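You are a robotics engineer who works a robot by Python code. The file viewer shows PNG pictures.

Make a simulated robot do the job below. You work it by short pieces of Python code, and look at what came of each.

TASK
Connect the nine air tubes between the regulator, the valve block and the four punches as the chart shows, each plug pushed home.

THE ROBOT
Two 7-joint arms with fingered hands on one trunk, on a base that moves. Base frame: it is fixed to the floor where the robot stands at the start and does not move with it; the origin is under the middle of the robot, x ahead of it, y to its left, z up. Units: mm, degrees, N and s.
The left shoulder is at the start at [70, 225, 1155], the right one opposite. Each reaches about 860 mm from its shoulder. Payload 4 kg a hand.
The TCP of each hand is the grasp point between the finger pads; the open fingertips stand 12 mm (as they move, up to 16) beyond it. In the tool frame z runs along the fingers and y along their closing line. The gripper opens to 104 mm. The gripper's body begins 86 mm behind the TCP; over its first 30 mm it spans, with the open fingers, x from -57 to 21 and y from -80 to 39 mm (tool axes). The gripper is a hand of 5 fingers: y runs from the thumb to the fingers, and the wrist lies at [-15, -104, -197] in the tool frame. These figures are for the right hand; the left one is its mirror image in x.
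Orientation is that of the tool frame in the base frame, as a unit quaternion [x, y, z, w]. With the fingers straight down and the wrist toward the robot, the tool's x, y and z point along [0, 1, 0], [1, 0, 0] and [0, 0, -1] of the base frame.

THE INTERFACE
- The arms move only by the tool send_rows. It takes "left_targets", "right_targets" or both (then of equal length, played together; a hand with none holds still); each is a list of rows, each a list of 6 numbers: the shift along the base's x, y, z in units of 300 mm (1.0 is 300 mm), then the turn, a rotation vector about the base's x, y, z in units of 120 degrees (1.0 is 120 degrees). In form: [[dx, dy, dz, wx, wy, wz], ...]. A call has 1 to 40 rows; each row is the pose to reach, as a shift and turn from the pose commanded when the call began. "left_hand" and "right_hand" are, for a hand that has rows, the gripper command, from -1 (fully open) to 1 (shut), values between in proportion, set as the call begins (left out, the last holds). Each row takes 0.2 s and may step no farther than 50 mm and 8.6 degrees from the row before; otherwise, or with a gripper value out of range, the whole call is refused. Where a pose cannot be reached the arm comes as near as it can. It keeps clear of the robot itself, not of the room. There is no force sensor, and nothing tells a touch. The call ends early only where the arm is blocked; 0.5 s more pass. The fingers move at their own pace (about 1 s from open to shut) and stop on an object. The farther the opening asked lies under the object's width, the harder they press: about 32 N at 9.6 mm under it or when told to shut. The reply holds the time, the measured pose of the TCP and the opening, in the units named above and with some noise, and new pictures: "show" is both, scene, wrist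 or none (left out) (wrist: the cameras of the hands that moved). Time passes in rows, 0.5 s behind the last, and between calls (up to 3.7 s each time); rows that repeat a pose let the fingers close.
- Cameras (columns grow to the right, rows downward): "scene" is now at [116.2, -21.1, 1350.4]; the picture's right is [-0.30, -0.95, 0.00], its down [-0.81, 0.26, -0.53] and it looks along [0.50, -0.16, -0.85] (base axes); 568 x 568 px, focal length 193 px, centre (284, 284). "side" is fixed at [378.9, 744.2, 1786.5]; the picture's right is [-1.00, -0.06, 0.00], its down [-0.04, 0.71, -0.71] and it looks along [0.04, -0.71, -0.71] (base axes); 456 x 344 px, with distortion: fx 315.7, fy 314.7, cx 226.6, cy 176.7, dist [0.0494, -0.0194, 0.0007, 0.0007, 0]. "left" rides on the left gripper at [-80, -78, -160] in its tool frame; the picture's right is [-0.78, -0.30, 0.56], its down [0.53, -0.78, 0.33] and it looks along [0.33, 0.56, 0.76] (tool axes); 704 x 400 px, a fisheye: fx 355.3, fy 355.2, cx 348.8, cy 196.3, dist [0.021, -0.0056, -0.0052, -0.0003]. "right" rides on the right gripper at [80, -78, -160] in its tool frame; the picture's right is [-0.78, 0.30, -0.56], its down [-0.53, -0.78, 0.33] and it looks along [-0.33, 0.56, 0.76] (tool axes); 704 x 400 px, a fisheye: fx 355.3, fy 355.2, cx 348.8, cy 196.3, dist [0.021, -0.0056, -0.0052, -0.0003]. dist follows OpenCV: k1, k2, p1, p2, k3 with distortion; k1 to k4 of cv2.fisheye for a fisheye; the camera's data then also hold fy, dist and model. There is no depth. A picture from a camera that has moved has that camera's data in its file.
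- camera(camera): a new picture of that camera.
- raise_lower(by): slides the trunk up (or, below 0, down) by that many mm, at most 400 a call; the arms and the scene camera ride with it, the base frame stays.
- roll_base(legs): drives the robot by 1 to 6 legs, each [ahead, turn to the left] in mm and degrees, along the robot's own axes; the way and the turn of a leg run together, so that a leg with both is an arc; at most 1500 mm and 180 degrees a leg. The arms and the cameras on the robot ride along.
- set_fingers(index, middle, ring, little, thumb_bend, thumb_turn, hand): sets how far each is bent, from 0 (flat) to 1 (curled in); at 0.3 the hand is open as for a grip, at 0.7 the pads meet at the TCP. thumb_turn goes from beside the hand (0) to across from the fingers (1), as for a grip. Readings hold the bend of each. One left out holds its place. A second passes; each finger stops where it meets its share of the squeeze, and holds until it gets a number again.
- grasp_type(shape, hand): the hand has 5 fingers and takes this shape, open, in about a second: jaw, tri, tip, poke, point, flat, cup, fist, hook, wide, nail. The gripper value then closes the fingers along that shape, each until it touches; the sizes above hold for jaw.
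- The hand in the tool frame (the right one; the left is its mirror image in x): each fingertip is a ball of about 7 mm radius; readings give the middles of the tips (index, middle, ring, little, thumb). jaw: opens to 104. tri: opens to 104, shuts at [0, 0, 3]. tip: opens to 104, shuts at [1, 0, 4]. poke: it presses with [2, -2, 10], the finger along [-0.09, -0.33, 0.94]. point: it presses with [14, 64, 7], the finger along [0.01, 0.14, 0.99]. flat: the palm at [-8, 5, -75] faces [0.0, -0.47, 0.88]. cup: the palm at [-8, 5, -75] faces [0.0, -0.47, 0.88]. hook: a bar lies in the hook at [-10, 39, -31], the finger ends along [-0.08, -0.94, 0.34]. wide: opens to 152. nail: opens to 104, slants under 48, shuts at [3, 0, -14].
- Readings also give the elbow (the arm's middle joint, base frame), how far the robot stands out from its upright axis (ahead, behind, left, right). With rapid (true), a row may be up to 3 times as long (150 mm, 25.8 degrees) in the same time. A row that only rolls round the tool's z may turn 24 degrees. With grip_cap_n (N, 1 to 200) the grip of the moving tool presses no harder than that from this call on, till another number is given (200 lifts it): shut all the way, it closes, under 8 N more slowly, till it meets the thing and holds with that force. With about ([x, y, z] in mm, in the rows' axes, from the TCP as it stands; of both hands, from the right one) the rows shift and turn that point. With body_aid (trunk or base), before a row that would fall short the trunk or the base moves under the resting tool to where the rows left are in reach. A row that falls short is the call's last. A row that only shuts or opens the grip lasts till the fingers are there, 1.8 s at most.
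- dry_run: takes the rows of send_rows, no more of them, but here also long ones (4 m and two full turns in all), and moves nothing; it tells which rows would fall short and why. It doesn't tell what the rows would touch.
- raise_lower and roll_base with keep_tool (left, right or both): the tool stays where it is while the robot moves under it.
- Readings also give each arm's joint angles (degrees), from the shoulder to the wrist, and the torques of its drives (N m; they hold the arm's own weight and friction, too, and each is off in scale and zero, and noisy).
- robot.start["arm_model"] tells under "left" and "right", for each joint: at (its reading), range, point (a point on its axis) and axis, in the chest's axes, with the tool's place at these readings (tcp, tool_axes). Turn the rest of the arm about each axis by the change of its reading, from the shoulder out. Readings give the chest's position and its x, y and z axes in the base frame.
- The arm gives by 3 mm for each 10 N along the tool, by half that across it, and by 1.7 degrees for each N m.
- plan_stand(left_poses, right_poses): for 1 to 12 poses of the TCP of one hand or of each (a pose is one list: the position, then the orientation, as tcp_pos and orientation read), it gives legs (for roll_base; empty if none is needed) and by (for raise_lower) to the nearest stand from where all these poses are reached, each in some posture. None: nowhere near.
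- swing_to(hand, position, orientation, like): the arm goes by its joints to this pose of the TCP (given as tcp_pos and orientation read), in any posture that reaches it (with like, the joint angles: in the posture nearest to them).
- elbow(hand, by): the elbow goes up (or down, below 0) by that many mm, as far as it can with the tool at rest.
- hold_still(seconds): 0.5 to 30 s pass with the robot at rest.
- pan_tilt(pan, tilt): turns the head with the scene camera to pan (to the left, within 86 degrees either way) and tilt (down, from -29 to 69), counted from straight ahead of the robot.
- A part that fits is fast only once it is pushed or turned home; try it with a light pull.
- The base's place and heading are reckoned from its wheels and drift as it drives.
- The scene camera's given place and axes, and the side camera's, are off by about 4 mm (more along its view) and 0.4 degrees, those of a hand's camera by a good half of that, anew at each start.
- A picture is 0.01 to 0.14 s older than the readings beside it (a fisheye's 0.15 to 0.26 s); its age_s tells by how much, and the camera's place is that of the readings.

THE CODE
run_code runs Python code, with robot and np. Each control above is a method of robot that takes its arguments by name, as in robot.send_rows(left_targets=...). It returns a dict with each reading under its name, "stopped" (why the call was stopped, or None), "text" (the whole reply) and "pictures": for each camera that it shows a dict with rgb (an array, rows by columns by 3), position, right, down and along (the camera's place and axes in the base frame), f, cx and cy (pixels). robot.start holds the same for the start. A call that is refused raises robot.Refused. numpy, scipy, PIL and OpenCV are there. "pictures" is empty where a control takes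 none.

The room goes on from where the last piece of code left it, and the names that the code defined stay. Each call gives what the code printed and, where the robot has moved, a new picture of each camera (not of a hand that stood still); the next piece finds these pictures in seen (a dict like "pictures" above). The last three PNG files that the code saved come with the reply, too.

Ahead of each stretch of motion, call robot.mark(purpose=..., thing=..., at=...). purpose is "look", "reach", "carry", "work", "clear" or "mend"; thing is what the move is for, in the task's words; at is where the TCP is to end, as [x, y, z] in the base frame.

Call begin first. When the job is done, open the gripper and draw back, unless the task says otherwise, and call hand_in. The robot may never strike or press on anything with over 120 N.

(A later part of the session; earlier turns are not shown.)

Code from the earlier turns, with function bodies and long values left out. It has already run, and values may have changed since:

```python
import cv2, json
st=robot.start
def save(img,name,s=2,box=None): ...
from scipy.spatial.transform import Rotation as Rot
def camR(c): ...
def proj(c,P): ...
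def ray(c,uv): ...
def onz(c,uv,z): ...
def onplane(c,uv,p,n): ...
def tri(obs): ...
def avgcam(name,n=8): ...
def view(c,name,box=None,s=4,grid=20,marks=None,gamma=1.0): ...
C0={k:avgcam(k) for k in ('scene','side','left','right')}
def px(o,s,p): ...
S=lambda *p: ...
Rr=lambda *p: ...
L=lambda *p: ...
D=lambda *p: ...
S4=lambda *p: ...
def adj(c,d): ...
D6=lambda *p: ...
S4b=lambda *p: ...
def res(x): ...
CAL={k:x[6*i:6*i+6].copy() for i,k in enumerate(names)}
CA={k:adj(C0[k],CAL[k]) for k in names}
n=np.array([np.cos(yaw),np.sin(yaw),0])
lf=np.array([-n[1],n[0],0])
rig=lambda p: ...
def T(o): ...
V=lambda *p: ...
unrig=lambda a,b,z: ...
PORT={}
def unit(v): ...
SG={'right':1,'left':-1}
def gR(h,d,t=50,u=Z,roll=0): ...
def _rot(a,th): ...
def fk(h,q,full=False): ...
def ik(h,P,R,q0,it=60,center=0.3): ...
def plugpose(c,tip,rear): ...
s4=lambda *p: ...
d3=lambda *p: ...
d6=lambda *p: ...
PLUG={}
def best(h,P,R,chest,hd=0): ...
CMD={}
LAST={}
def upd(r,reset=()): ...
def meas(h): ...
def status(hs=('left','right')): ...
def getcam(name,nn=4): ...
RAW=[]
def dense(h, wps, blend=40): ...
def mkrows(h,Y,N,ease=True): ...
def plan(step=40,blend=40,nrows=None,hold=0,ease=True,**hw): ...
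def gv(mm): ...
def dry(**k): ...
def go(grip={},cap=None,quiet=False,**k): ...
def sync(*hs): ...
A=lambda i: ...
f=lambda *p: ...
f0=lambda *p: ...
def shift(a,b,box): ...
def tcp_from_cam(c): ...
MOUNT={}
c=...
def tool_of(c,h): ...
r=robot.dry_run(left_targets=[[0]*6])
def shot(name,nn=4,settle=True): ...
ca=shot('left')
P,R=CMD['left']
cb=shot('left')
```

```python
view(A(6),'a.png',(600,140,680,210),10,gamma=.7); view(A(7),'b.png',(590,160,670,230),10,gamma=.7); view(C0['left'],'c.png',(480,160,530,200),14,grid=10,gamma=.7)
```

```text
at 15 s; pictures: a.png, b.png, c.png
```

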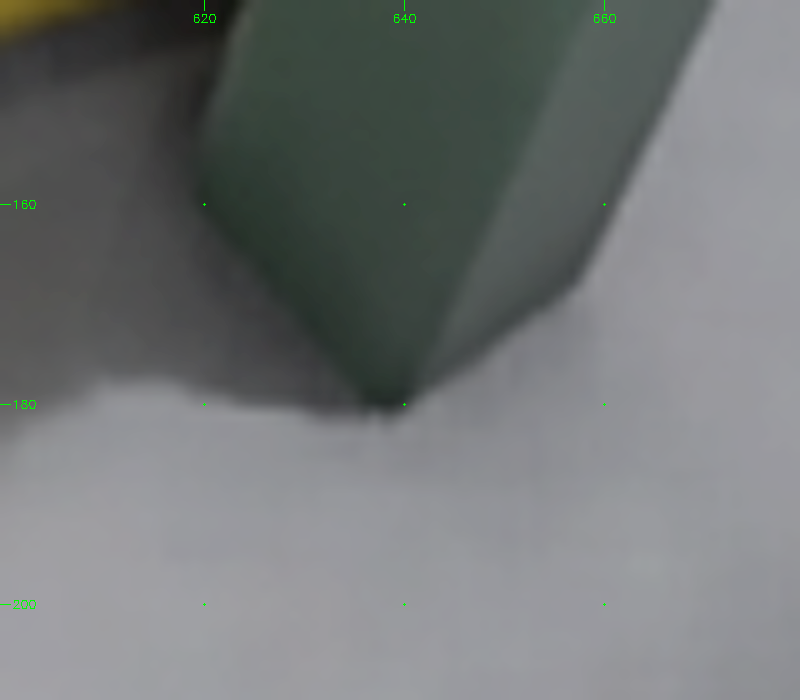

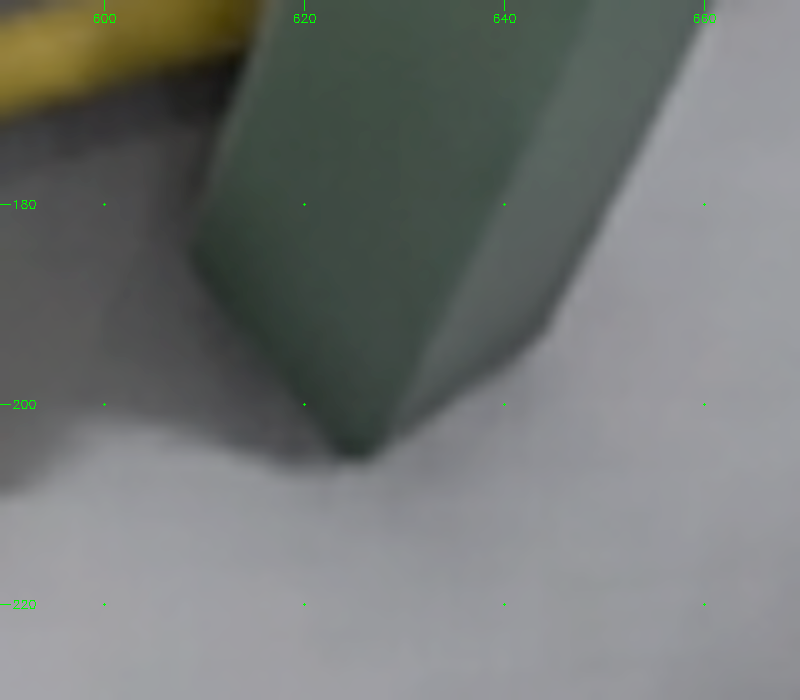

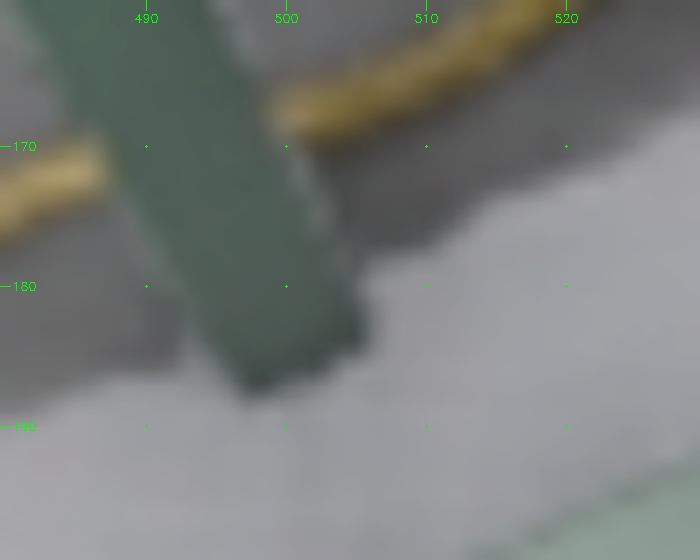

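```python
FL=[(A(6),px((600,140),10,(388,420))),(A(7),px((590,160),10,(358,465))),(A(0),px((440,220),8,(748,245))),(CA['left'],px((480,160),14,(247,403)))]
FR=[(A(6),px((600,140),10,(581,287))),(A(7),px((590,160),10,(545,332))),(A(0),px((440,220),8,(821,215))),(CA['left'],px((480,160),14,(373,348)))]
for o in (FL,FR): print(tri(o),tri(o[:3])[0],tri(o[:2])[0])
f=lambda *p:px((260,140),5,p)
for z in (863,860):
    q=onz(cb,[f(333,697),f(497,632),f(636,585),f(850,512)],z); print(q,np.linalg.norm(q-q[0],axis=1), np.linalg.norm(np.diff(onz(cb,[f(535,573),f(566,668)],z),axis=0)))
```

```text
(array([768.89,  43.43, 854.24]), [array([-1.3, -1.9]), array([0.2, 0.6]), array([0.7, 0.1]), array([-0.5,  0.4])]) [768.54  44.53 855.91] [770.02  37.83 845.33]
(array([765.95,  26.02, 853.93]), [array([-1.1, -2.2]), array([0.2, 0.9]), array([0.4, 0.2]), array([-0.2,  0.2])]) [765.82  26.41 854.4 ] [767.58  16.97 841.34]
[[850.19 226.38 863.  ]
 [844.41 202.68 863.  ]
 [838.57 184.17 863.  ]
 [829.64 156.94 863.  ]] [ 0.   24.39 43.78 72.41] 14.277516432955471
[[851.93 227.27 860.  ]
 [846.07 203.22 860.  ]
 [840.14 184.43 860.  ]
 [831.08 156.79 860.  ]] [ 0.   24.76 44.43 73.5 ] 14.491396726040422
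at 15 s; pictures: none, as the robot has not moved
```

```python
def now(h,nn=3):
    cs=[robot.camera(camera=h)['pictures'][h] for _ in range(nn)]
    c=dict(cs[-1]); 
    for k in ('position','right','down','along'): c[k]=np.mean([x[k] for x in cs[1:]],0)
    return tool_of(c,h)
for h in ('left','right'): MOUNT[h]=(np.array([80.4*SG[h],-78.3,-161.0]),MOUNT[h][1])
sync('left')
q=onz(cb,[f(333,697),f(497,632),f(636,585)],857); d=unit(q[0]-q[2]); print(q,d)
R=gR('left',d,t=-12,roll=-2); g=q[1]-5*d; g[2]=858.5
PIN=np.array([0,-0.5,3.7])
go(left=[(g-R@PIN+[0,0,16],R),(g-R@PIN,R)],step=10,grip={'left':gv(30)})
print(LAST['left_fingertips'],LAST['left_joint torques'],now('left')[0])
cl=shot('left'); view(cl,'a.png',(300,200,420,330),8)
```

```text
[[853.67 228.17 857.  ]
 [847.72 203.76 857.  ]
 [841.7  184.7  857.  ]] [0.27 0.96 0.  ]
left tcp [846.1 198.4 861.3] gap 29.0 q [ 60.  20. -52.  37.  71. -44. -10.] el [ 450.  318. 1105.] err(rig) [-0.7 -1.3 -0.8] rot [ 0.1 -0.2 -0.2]
t 17.1 base [100.1, 1.2, 0.1] chest [100.2, -0.3, 1253.5]
[[-0.7, 21.4, 3.7], [9.1, -4.0, -46.9], [25.2, -7.2, -55.2], [37.1, -8.2, -62.2], [0.4, -23.1, 3.0]] [16.84, 1.85, 4.41, 5.29, 0.34, 0.45, 0.0] [847.35 196.26 861.09]
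at 17 s; pictures: scene, left, side, a.png
```

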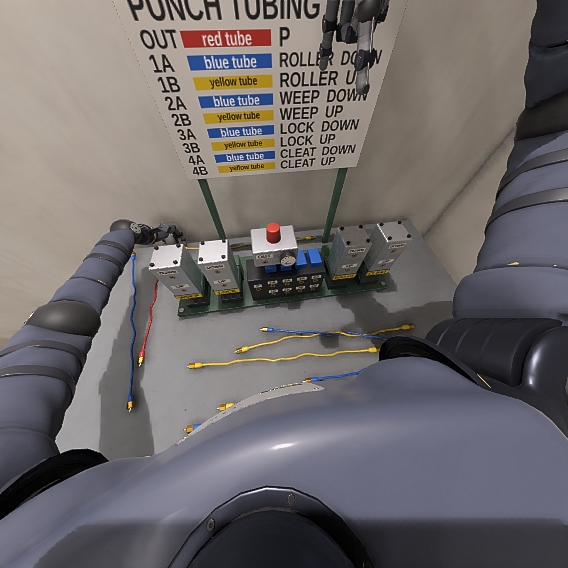

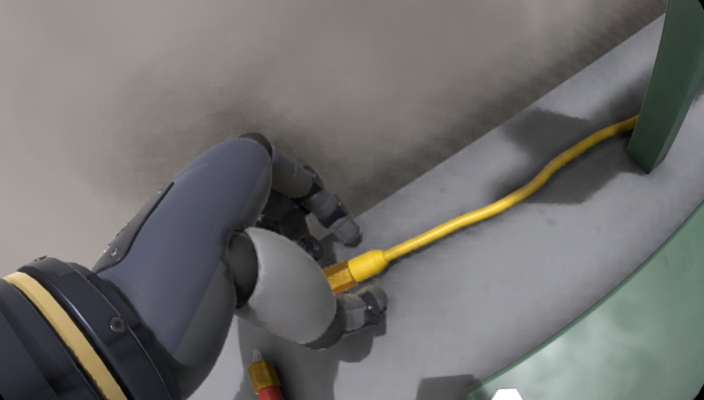

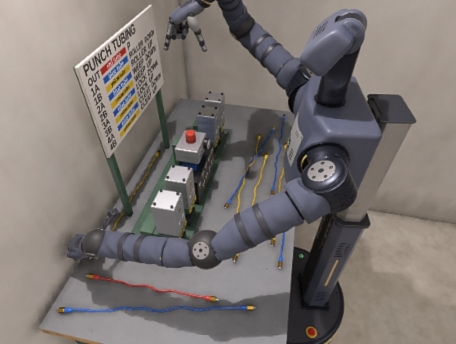

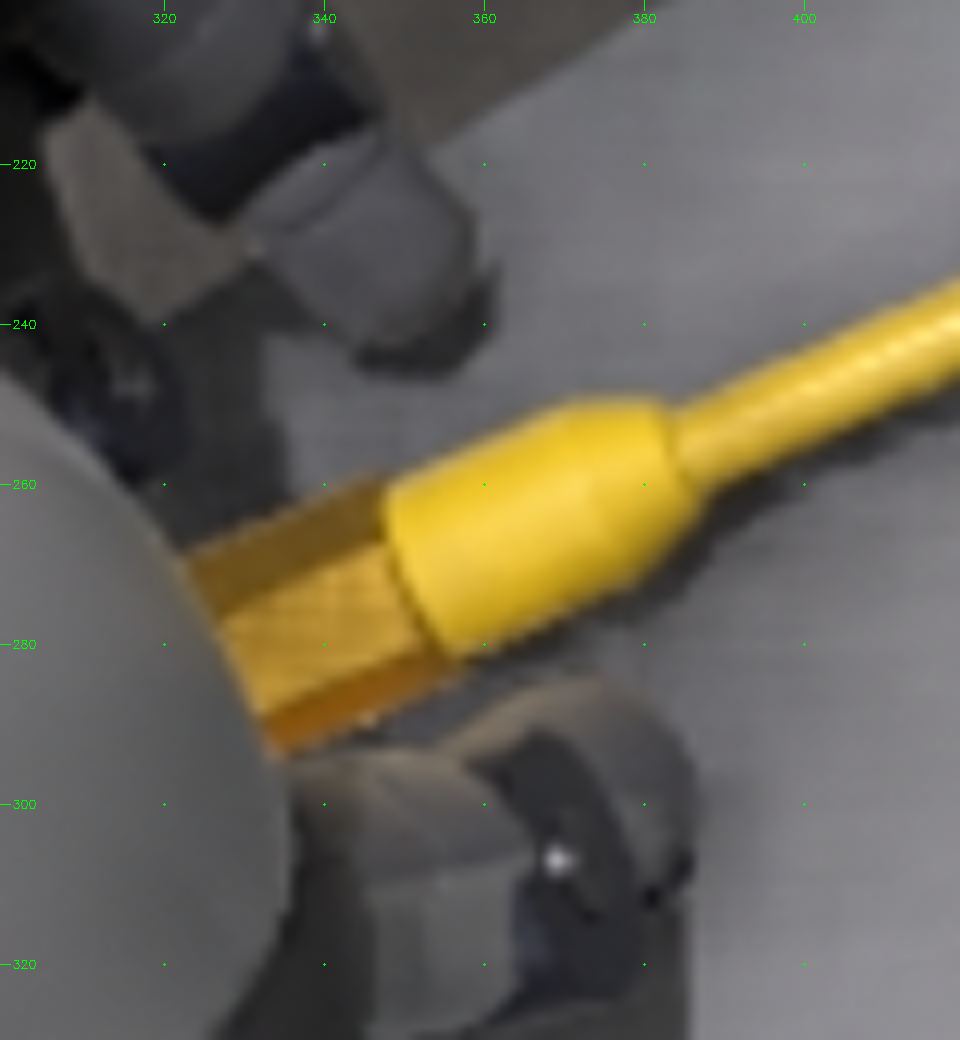

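```python
ZP=858.3
P,R=CMD['left']
go(left=[(P-2*n,R)],grip={'left':gv(6)},cap=14,nrows=1,hold=4)
print(LAST['left_fingertips'],LAST['left_bend'],LAST['left_joint torques'])
cl=shot('left'); view(cl,'a.png',(300,200,420,330),8)
print(robot.dry_run(left_targets=[[0]*6])['text'])
```

```text
left tcp [843.3 199.1 862.2] gap 13.9 q [ 59.  20. -52.  38.  70. -44.  -9.] el [ 448.  326. 1102.] err(rig) [-1.5 -1.1  0.1] rot [ 0.3 -0.2 -0.2]
t 18.6 base [100.1, 1.2, 0.1] chest [100.4, -0.2, 1253.5]
[[-1.6, 9.4, 3.0], [7.7, -3.2, -55.7], [24.6, -5.8, -64.2], [36.8, -6.4, -69.2], [-0.8, -11.8, 2.0]] [0.69, 0.99, 1.0, 1.0, 0.65, 1.0] [17.33, 2.18, 4.43, 4.52, 0.32, 0.59, 0.06]
every row is in reach
left fingertips at the last pose, as now bent (base frame): [[853.0, 195.0, 860.0], [843.0, 221.0, 915.0], [846.0, 239.0, 919.0], [848.0, 250.0, 922.0], [832.0, 202.0, 860.0]]
at 19 s; pictures: scene, left, side, a.png
```

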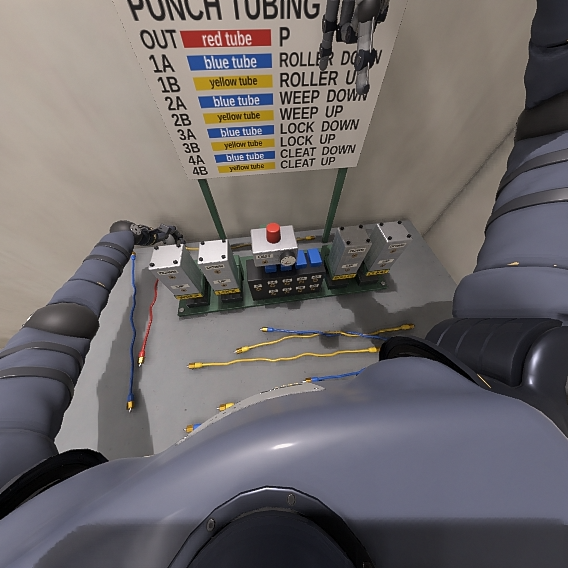

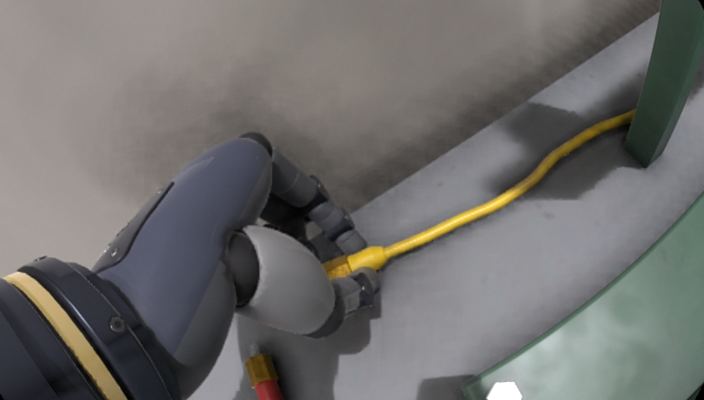

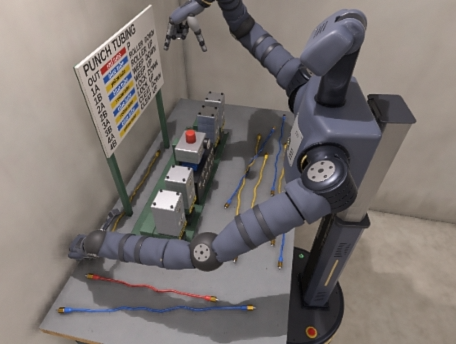

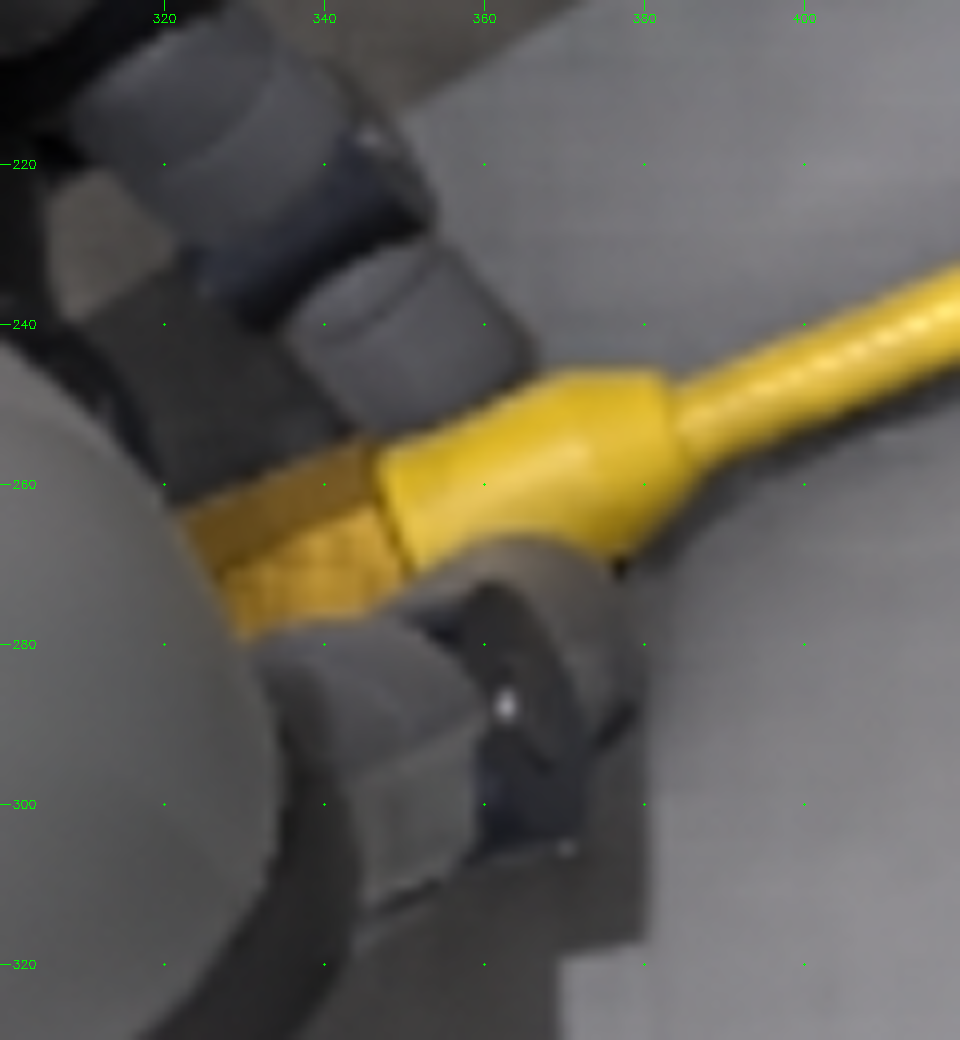

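```python
robot.mark(purpose='carry',thing='yellow tube behind the rig',at=[800,270,960])
P,R=CMD['left']
go(left=[(P+[-4,2,20],R),(P+[-45,70,100],R)],step=22)
print(LAST['left_fingertips'],LAST['left_bend'])
cl=shot('left'); view(cl,'a.png',(300,200,420,330),8)
```

```text
left tcp [800.4 270.1 963.4] gap 13.8 q [ 59.  39. -50.  65.  72. -56.   2.] el [ 405.  423. 1130.] err(rig) [0.4 0.3 1.3] rot [ 0.3 -0.2 -0.2]
t 20.8 base [100.1, 1.2, 0.1] chest [101.8, -0.1, 1255.8]
[[-1.6, 9.4, 3.0], [8.8, -2.0, -58.7], [25.2, -4.3, -66.0], [37.4, -5.2, -71.2], [-0.8, -11.8, 2.0]] [0.69, 1.0, 1.0, 1.0, 0.65, 1.0]
at 21 s; pictures: scene, left, side, a.png
```

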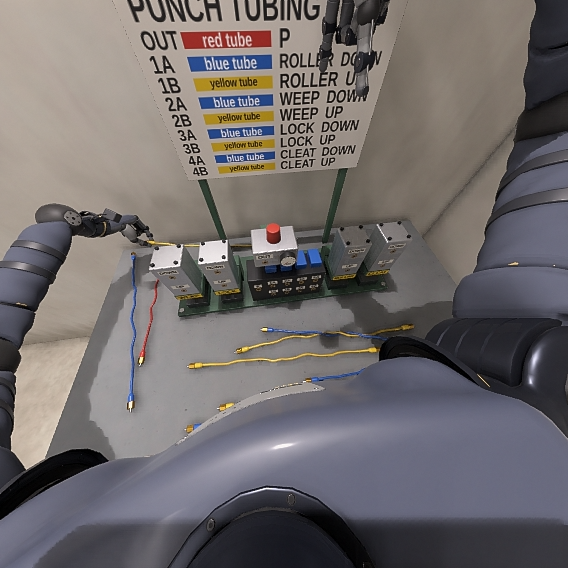

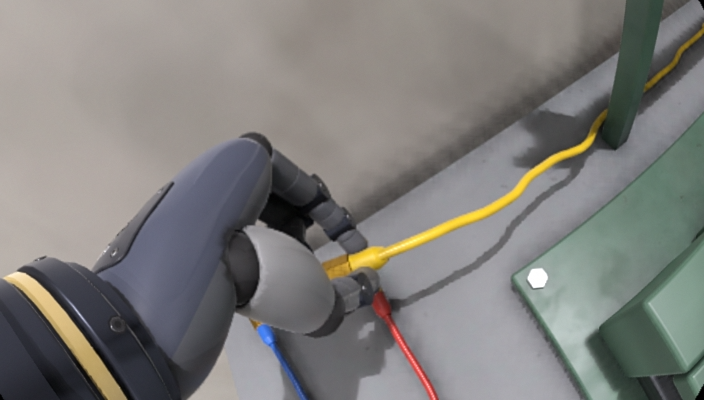

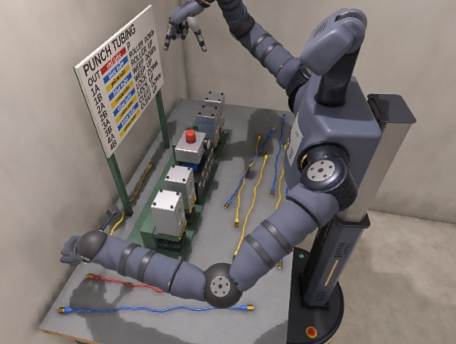

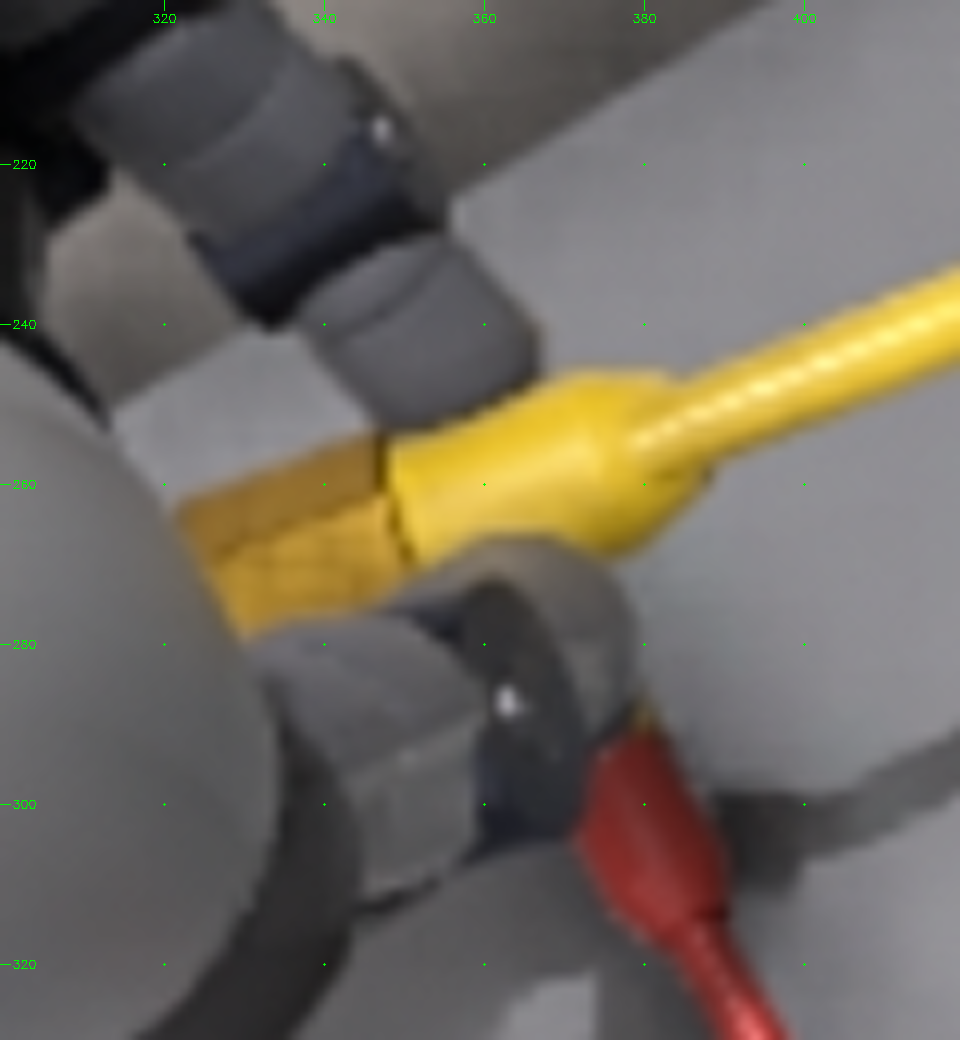

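```python
for k in PLUG: PLUG[k][0][2]=ZP
def score(chest,hd):
    out={}
    for k in ['y1L','y1R','y2L','y2R','y3L','y3R','b1L','b1R','b2L','b2R','b3L','b3R']:
        h='left' if k[-1]=='L' else 'right'; p,d=PLUG[k]
        q,e,mg,pts=best(h,p-33*d,gR(h,d),np.array(chest),hd); out[k]=round(mg) if e<2 else -round(e)
    for h,k in [('left','WD'),('left','4B'),('right','2B'),('right','CD')]:
        q,e,mg,pts=best(h,PORT[k]-25*n,gR(h,n),np.array(chest),hd); out[h[0]+k]=round(mg) if e<2 else -round(e)
    return out
seeds={h:[[10,10,-30,100,-40,-80,0],[50,40,-70,90,30,-40,-20]] for h in ('left','right')}
for ch,hd in [((-170,0,1284),0),((-170,20,1284),-9),((-170,35,1284),-15),((-130,0,1284),-9),((-170,0,1284),-15),((-170,0,1284),-22)]:
    print(ch,hd,score(ch,hd))
P,R=CMD['left']; d=unit([0.27,0.96,0])
R1=gR('left',lf,t=-5,roll=-35)
dry(left=[(unrig(715,480,1080),gR('left',lf,t=-10,roll=-12)),(unrig(690,520,1370),R1)])
print(ik('left',unrig(690,520,1370)-np.array(LAST['chest position']),R1,LAST['left_joint angles'])[:3])
```

```text
(-170, 0, 1284) 0 {'y1L': 13, 'y1R': 41, 'y2L': 33, 'y2R': 28, 'y3L': 22, 'y3R': 23, 'b1L': 9, 'b1R': 39, 'b2L': -70, 'b2R': 39, 'b3L': 30, 'b3R': 21, 'lWD': 64, 'l4B': 17, 'r2B': 56, 'rCD': 51}
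(-170, 20, 1284) -9 {'y1L': 15, 'y1R': 43, 'y2L': 31, 'y2R': 28, 'y3L': 21, 'y3R': 28, 'b1L': 16, 'b1R': 41, 'b2L': -32, 'b2R': 45, 'b3L': 27, 'b3R': 25, 'lWD': 54, 'l4B': 26, 'r2B': 51, 'rCD': 61}
(-170, 35, 1284) -15 {'y1L': 15, 'y1R': 41, 'y2L': 31, 'y2R': 29, 'y3L': 20, 'y3R': 31, 'b1L': 19, 'b1R': 40, 'b2L': -14, 'b2R': 50, 'b3L': 25, 'b3R': 28, 'lWD': 49, 'l4B': 32, 'r2B': 44, 'rCD': 63}
(-130, 0, 1284) -9 {'y1L': 14, 'y1R': 40, 'y2L': 32, 'y2R': 29, 'y3L': 23, 'y3R': 22, 'b1L': 17, 'b1R': 38, 'b2L': -16, 'b2R': 37, 'b3L': 22, 'b3R': 21, 'lWD': 45, 'l4B': 32, 'r2B': 53, 'rCD': 49}
(-170, 0, 1284) -15 {'y1L': 18, 'y1R': 38, 'y2L': 34, 'y2R': 29, 'y3L': 24, 'y3R': 31, 'b1L': 22, 'b1R': 37, 'b2L': 2, 'b2R': 45, 'b3L': 22, 'b3R': 29, 'lWD': 50, 'l4B': 38, 'r2B': 40, 'rCD': 63}
(-170, 0, 1284) -22 {'y1L': 19, 'y1R': 39, 'y2L': 34, 'y2R': 27, 'y3L': 24, 'y3R': 32, 'b1L': 25, 'b1R': 35, 'b2L': 4, 'b2R': 49, 'b3L': 19, 'b3R': 31, 'lWD': 45, 'l4B': 47, 'r2B': 30, 'rCD': 59}
every row is in reach
left fingertips at the last pose, as now bent (base frame): [[773.0, 399.0, 1374.0], [731.0, 422.0, 1417.0], [729.0, 440.0, 1420.0], [728.0, 452.0, 1423.0], [755.0, 403.0, 1362.0]]
(array([ 85.21,  59.22, -39.88,  79.99,  75.74, -62.32,   4.85]), 1.1146137165011203e-13, 52.675742935558496)
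at 21 s; pictures: scene, side
```

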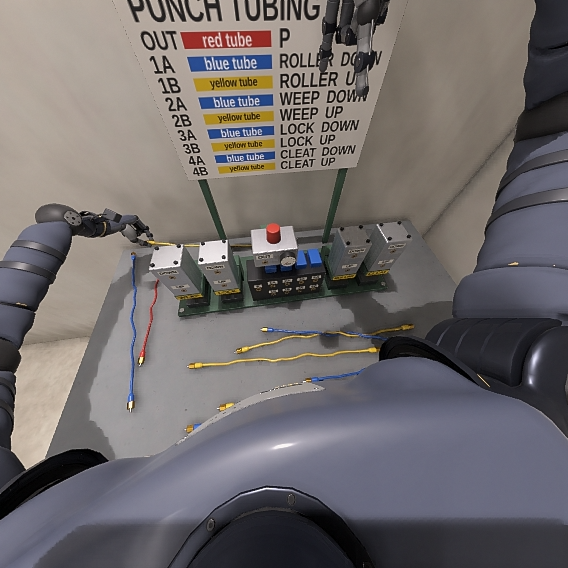

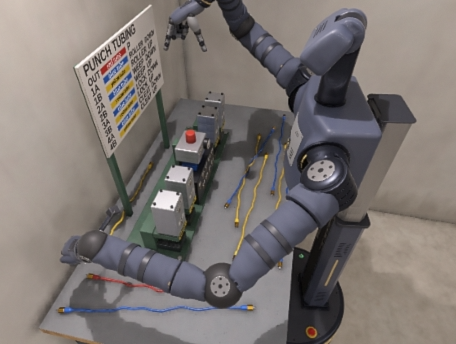

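```python
robot.mark(purpose='carry',thing='yellow tube behind the rig',at=unrig(690,530,1330).tolist())
go(left=[(unrig(715,500,1060),gR('left',lf,t=-10,roll=-10)),(unrig(690,530,1330),gR('left',lf,t=-3,roll=-30))],step=28,blend=60)
print(LAST['left_fingertips'])
cl=shot('left'); view(cl,'a.png',(300,200,420,330),6)
```

```text
left tcp [ 765.5  412.9 1329.3] gap 13.7 q [ 82.  59. -38.  80.  73. -66.   4.] el [ 353.  503. 1240.] err(rig) [-0.6  0.3 -0.7] rot [ 0.2 -0.1 -0. ]
t 24.7 base [100.1, 1.2, 0.1] chest [102.3, 0.1, 1251.5]
[[-1.6, 9.4, 3.0], [8.8, -2.0, -58.7], [24.7, -3.7, -64.1], [37.4, -5.2, -71.2], [-0.8, -11.8, 2.0]]
at 25 s; pictures: scene, left, side, a.png
```

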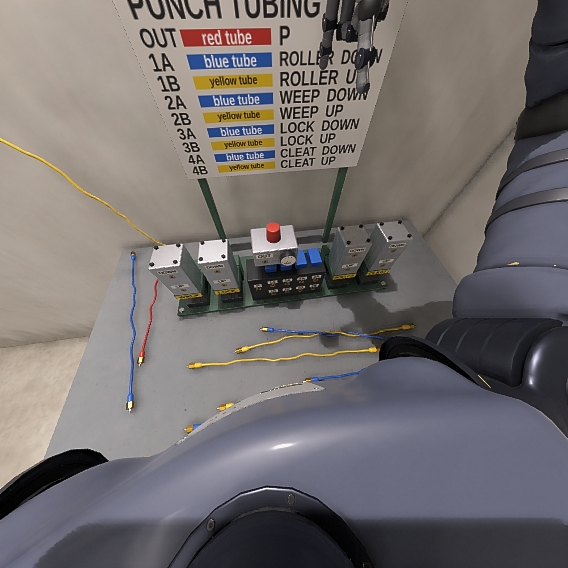

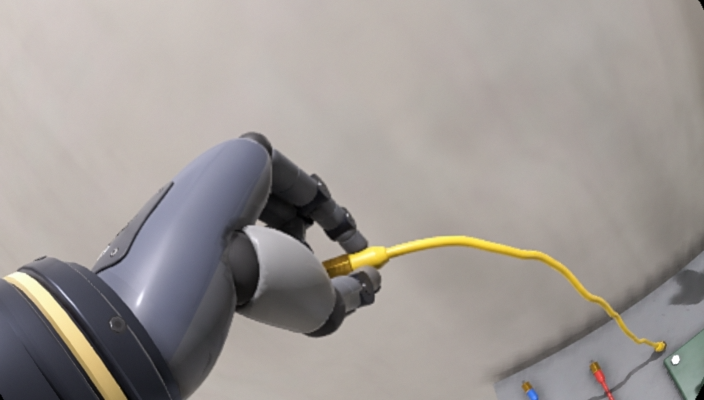

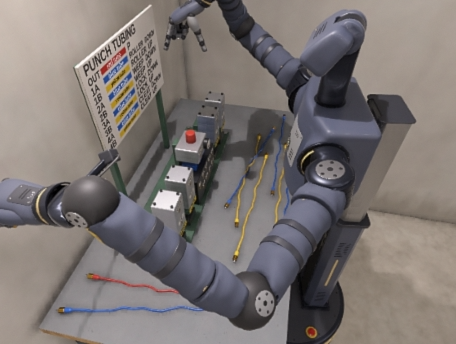

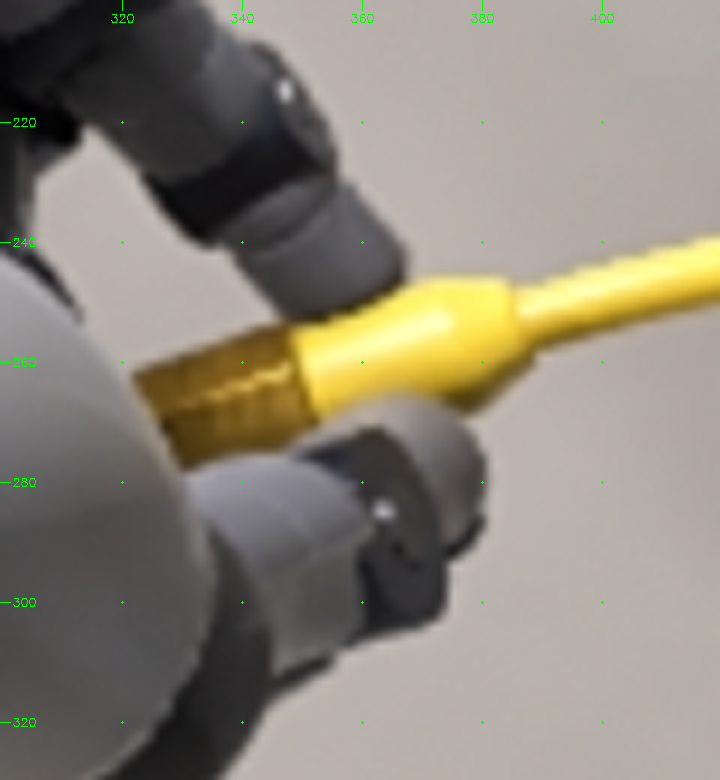

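```python
cs=shot('scene')
view(cl,'a.png',(560,280,704,400),7); view(cs,'b.png',(0,120,200,290),5)
for a in (660,690,720): print(a,rig(onplane(cl,[(660,347)],a*n,n)[0]),[rig(x).round(0) for x in onplane(cs,[(2,139),(60,170),(120,215),(160,243)],a*n,n)])
print(rig(cl['position']))
```

```text
660 [ 660.    370.06 1087.7 ] [array([ 660.,  425., 1299.]), array([ 660.,  384., 1245.]), array([ 660.,  348., 1136.]), array([ 660.,  309., 1033.])]
690 [ 690.    348.03 1001.98] [array([ 690.,  453., 1288.]), array([ 690.,  409., 1231.]), array([ 690.,  371., 1114.]), array([ 690.,  329., 1005.])]
720 [720.   325.99 916.27] [array([ 720.,  481., 1278.]), array([ 720.,  434., 1217.]), array([ 720.,  394., 1093.]), array([720., 349., 977.])]
[ 539.82  458.33 1431.07]
at 25 s; pictures: a.png, b.png
```

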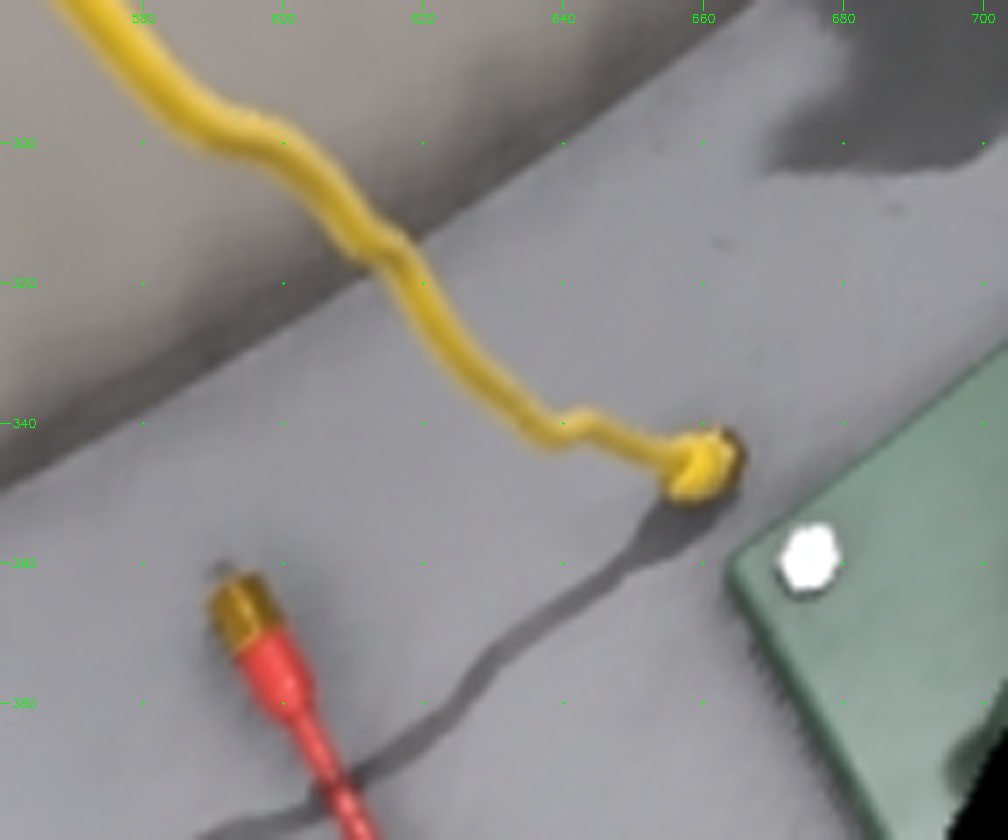

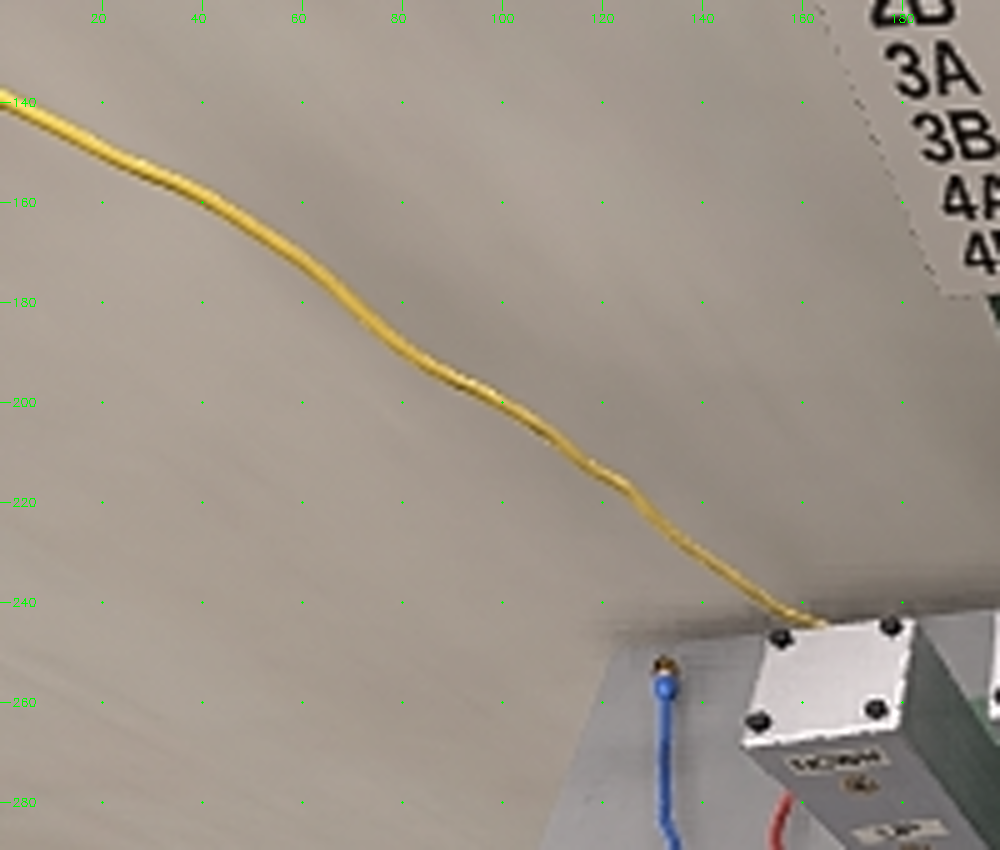

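```python
robot.mark(purpose='carry',thing='yellow tube from behind the rig',at=unrig(435,365,1400).tolist())
Rh=gR('left',lf,t=-3,roll=-35)
go(left=[(unrig(680,535,1400),Rh),(unrig(550,530,1405),Rh)],step=22,blend=40)
r=upd(robot.roll_base(legs=[[-250,0],[0,-15]]))
cl=shot('left'); cs=shot('scene'); cr=shot('right')
for h in ('left','right'): CMD[h]=now(h)
status(); print(CMD['left'][0],rig(CMD['left'][0]))
```

```text
left tcp [ 627.6  436.5 1404. ] gap 13.7 q [ 81.  77. -28.  97.  86. -71.   9.] el [ 254.  544. 1258.] err(rig) [-0.5  1.5 -1. ] rot [0.  0.1 0. ]
t 28.0 base [100.1, 1.2, 0.1] chest [101.4, 1.2, 1254.5]
left tcp [ 461.7  292.2 1405.9] gap 7.2 q [ 81.  77. -28.  98.  86. -71.   9.] el [ 129.  491. 1259.] err(rig) [-1.6 -0.4  1.3] rot [0.1 0.1 0. ]
right tcp [ 232.9 -324.4 1374.8] gap 104.1 q [ 113.   46.  -56.  104.  -95.  115. -126.] el [   9. -504. 1360.] err(rig) [-1.1 -0.8 -0.7] rot [ 0.  -0.   0.1]
t 31.1 base [-155.3, 2.7, -14.4] chest [-156.4, 1.7, 1254.8]
[ 463.33  292.37 1404.59] [ 410.46  362.87 1404.59]
at 31 s; pictures: scene, right, left, side
```

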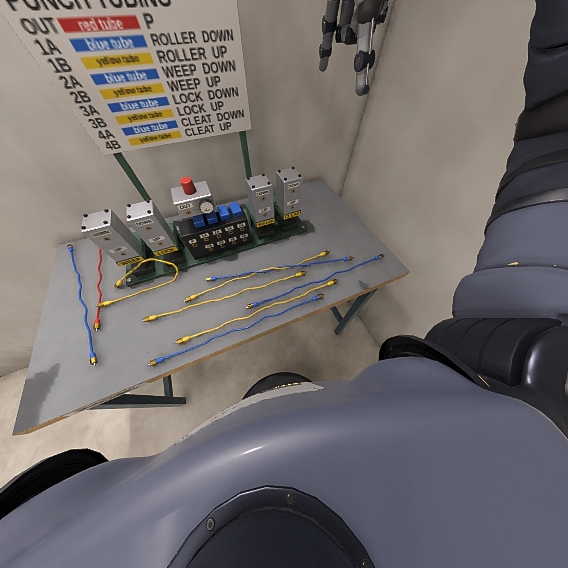

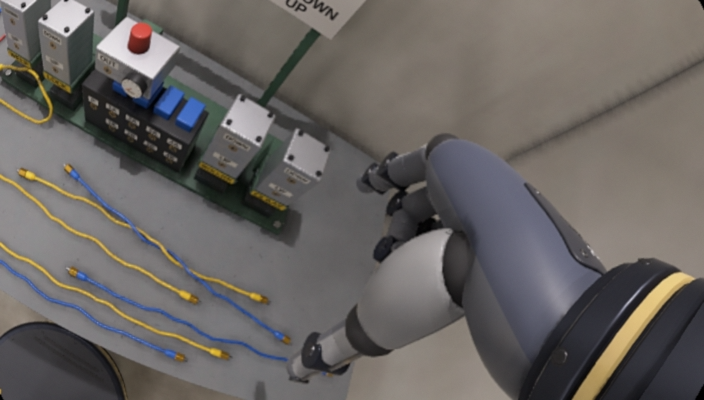

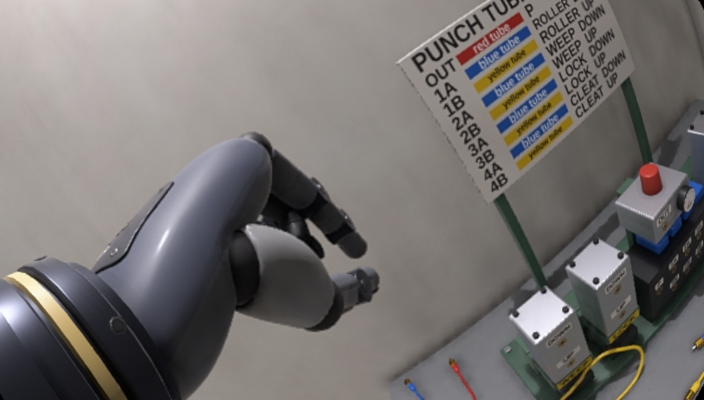

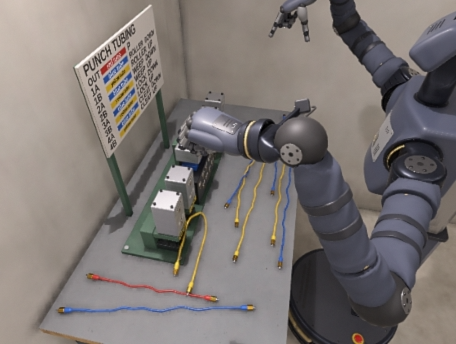

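```python
print(LAST['left_fingertips'],cl['idx'],cs['idx'],cr['idx'])
cd=shot('side')
view(cs,'a.png',(60,170,400,380),4); view(cd,'b.png',(150,190,250,320),8,grid=10); view(cr,'c.png',(0,0,360,400),3)
```

```text
[[-0.5, 9.4, 4.2], [8.4, -4.2, -47.2], [25.5, -7.1, -55.9], [36.3, -7.8, -62.5], [0.1, -11.6, 2.8]] 13 14 15
at 31 s; pictures: a.png, b.png, c.png
```

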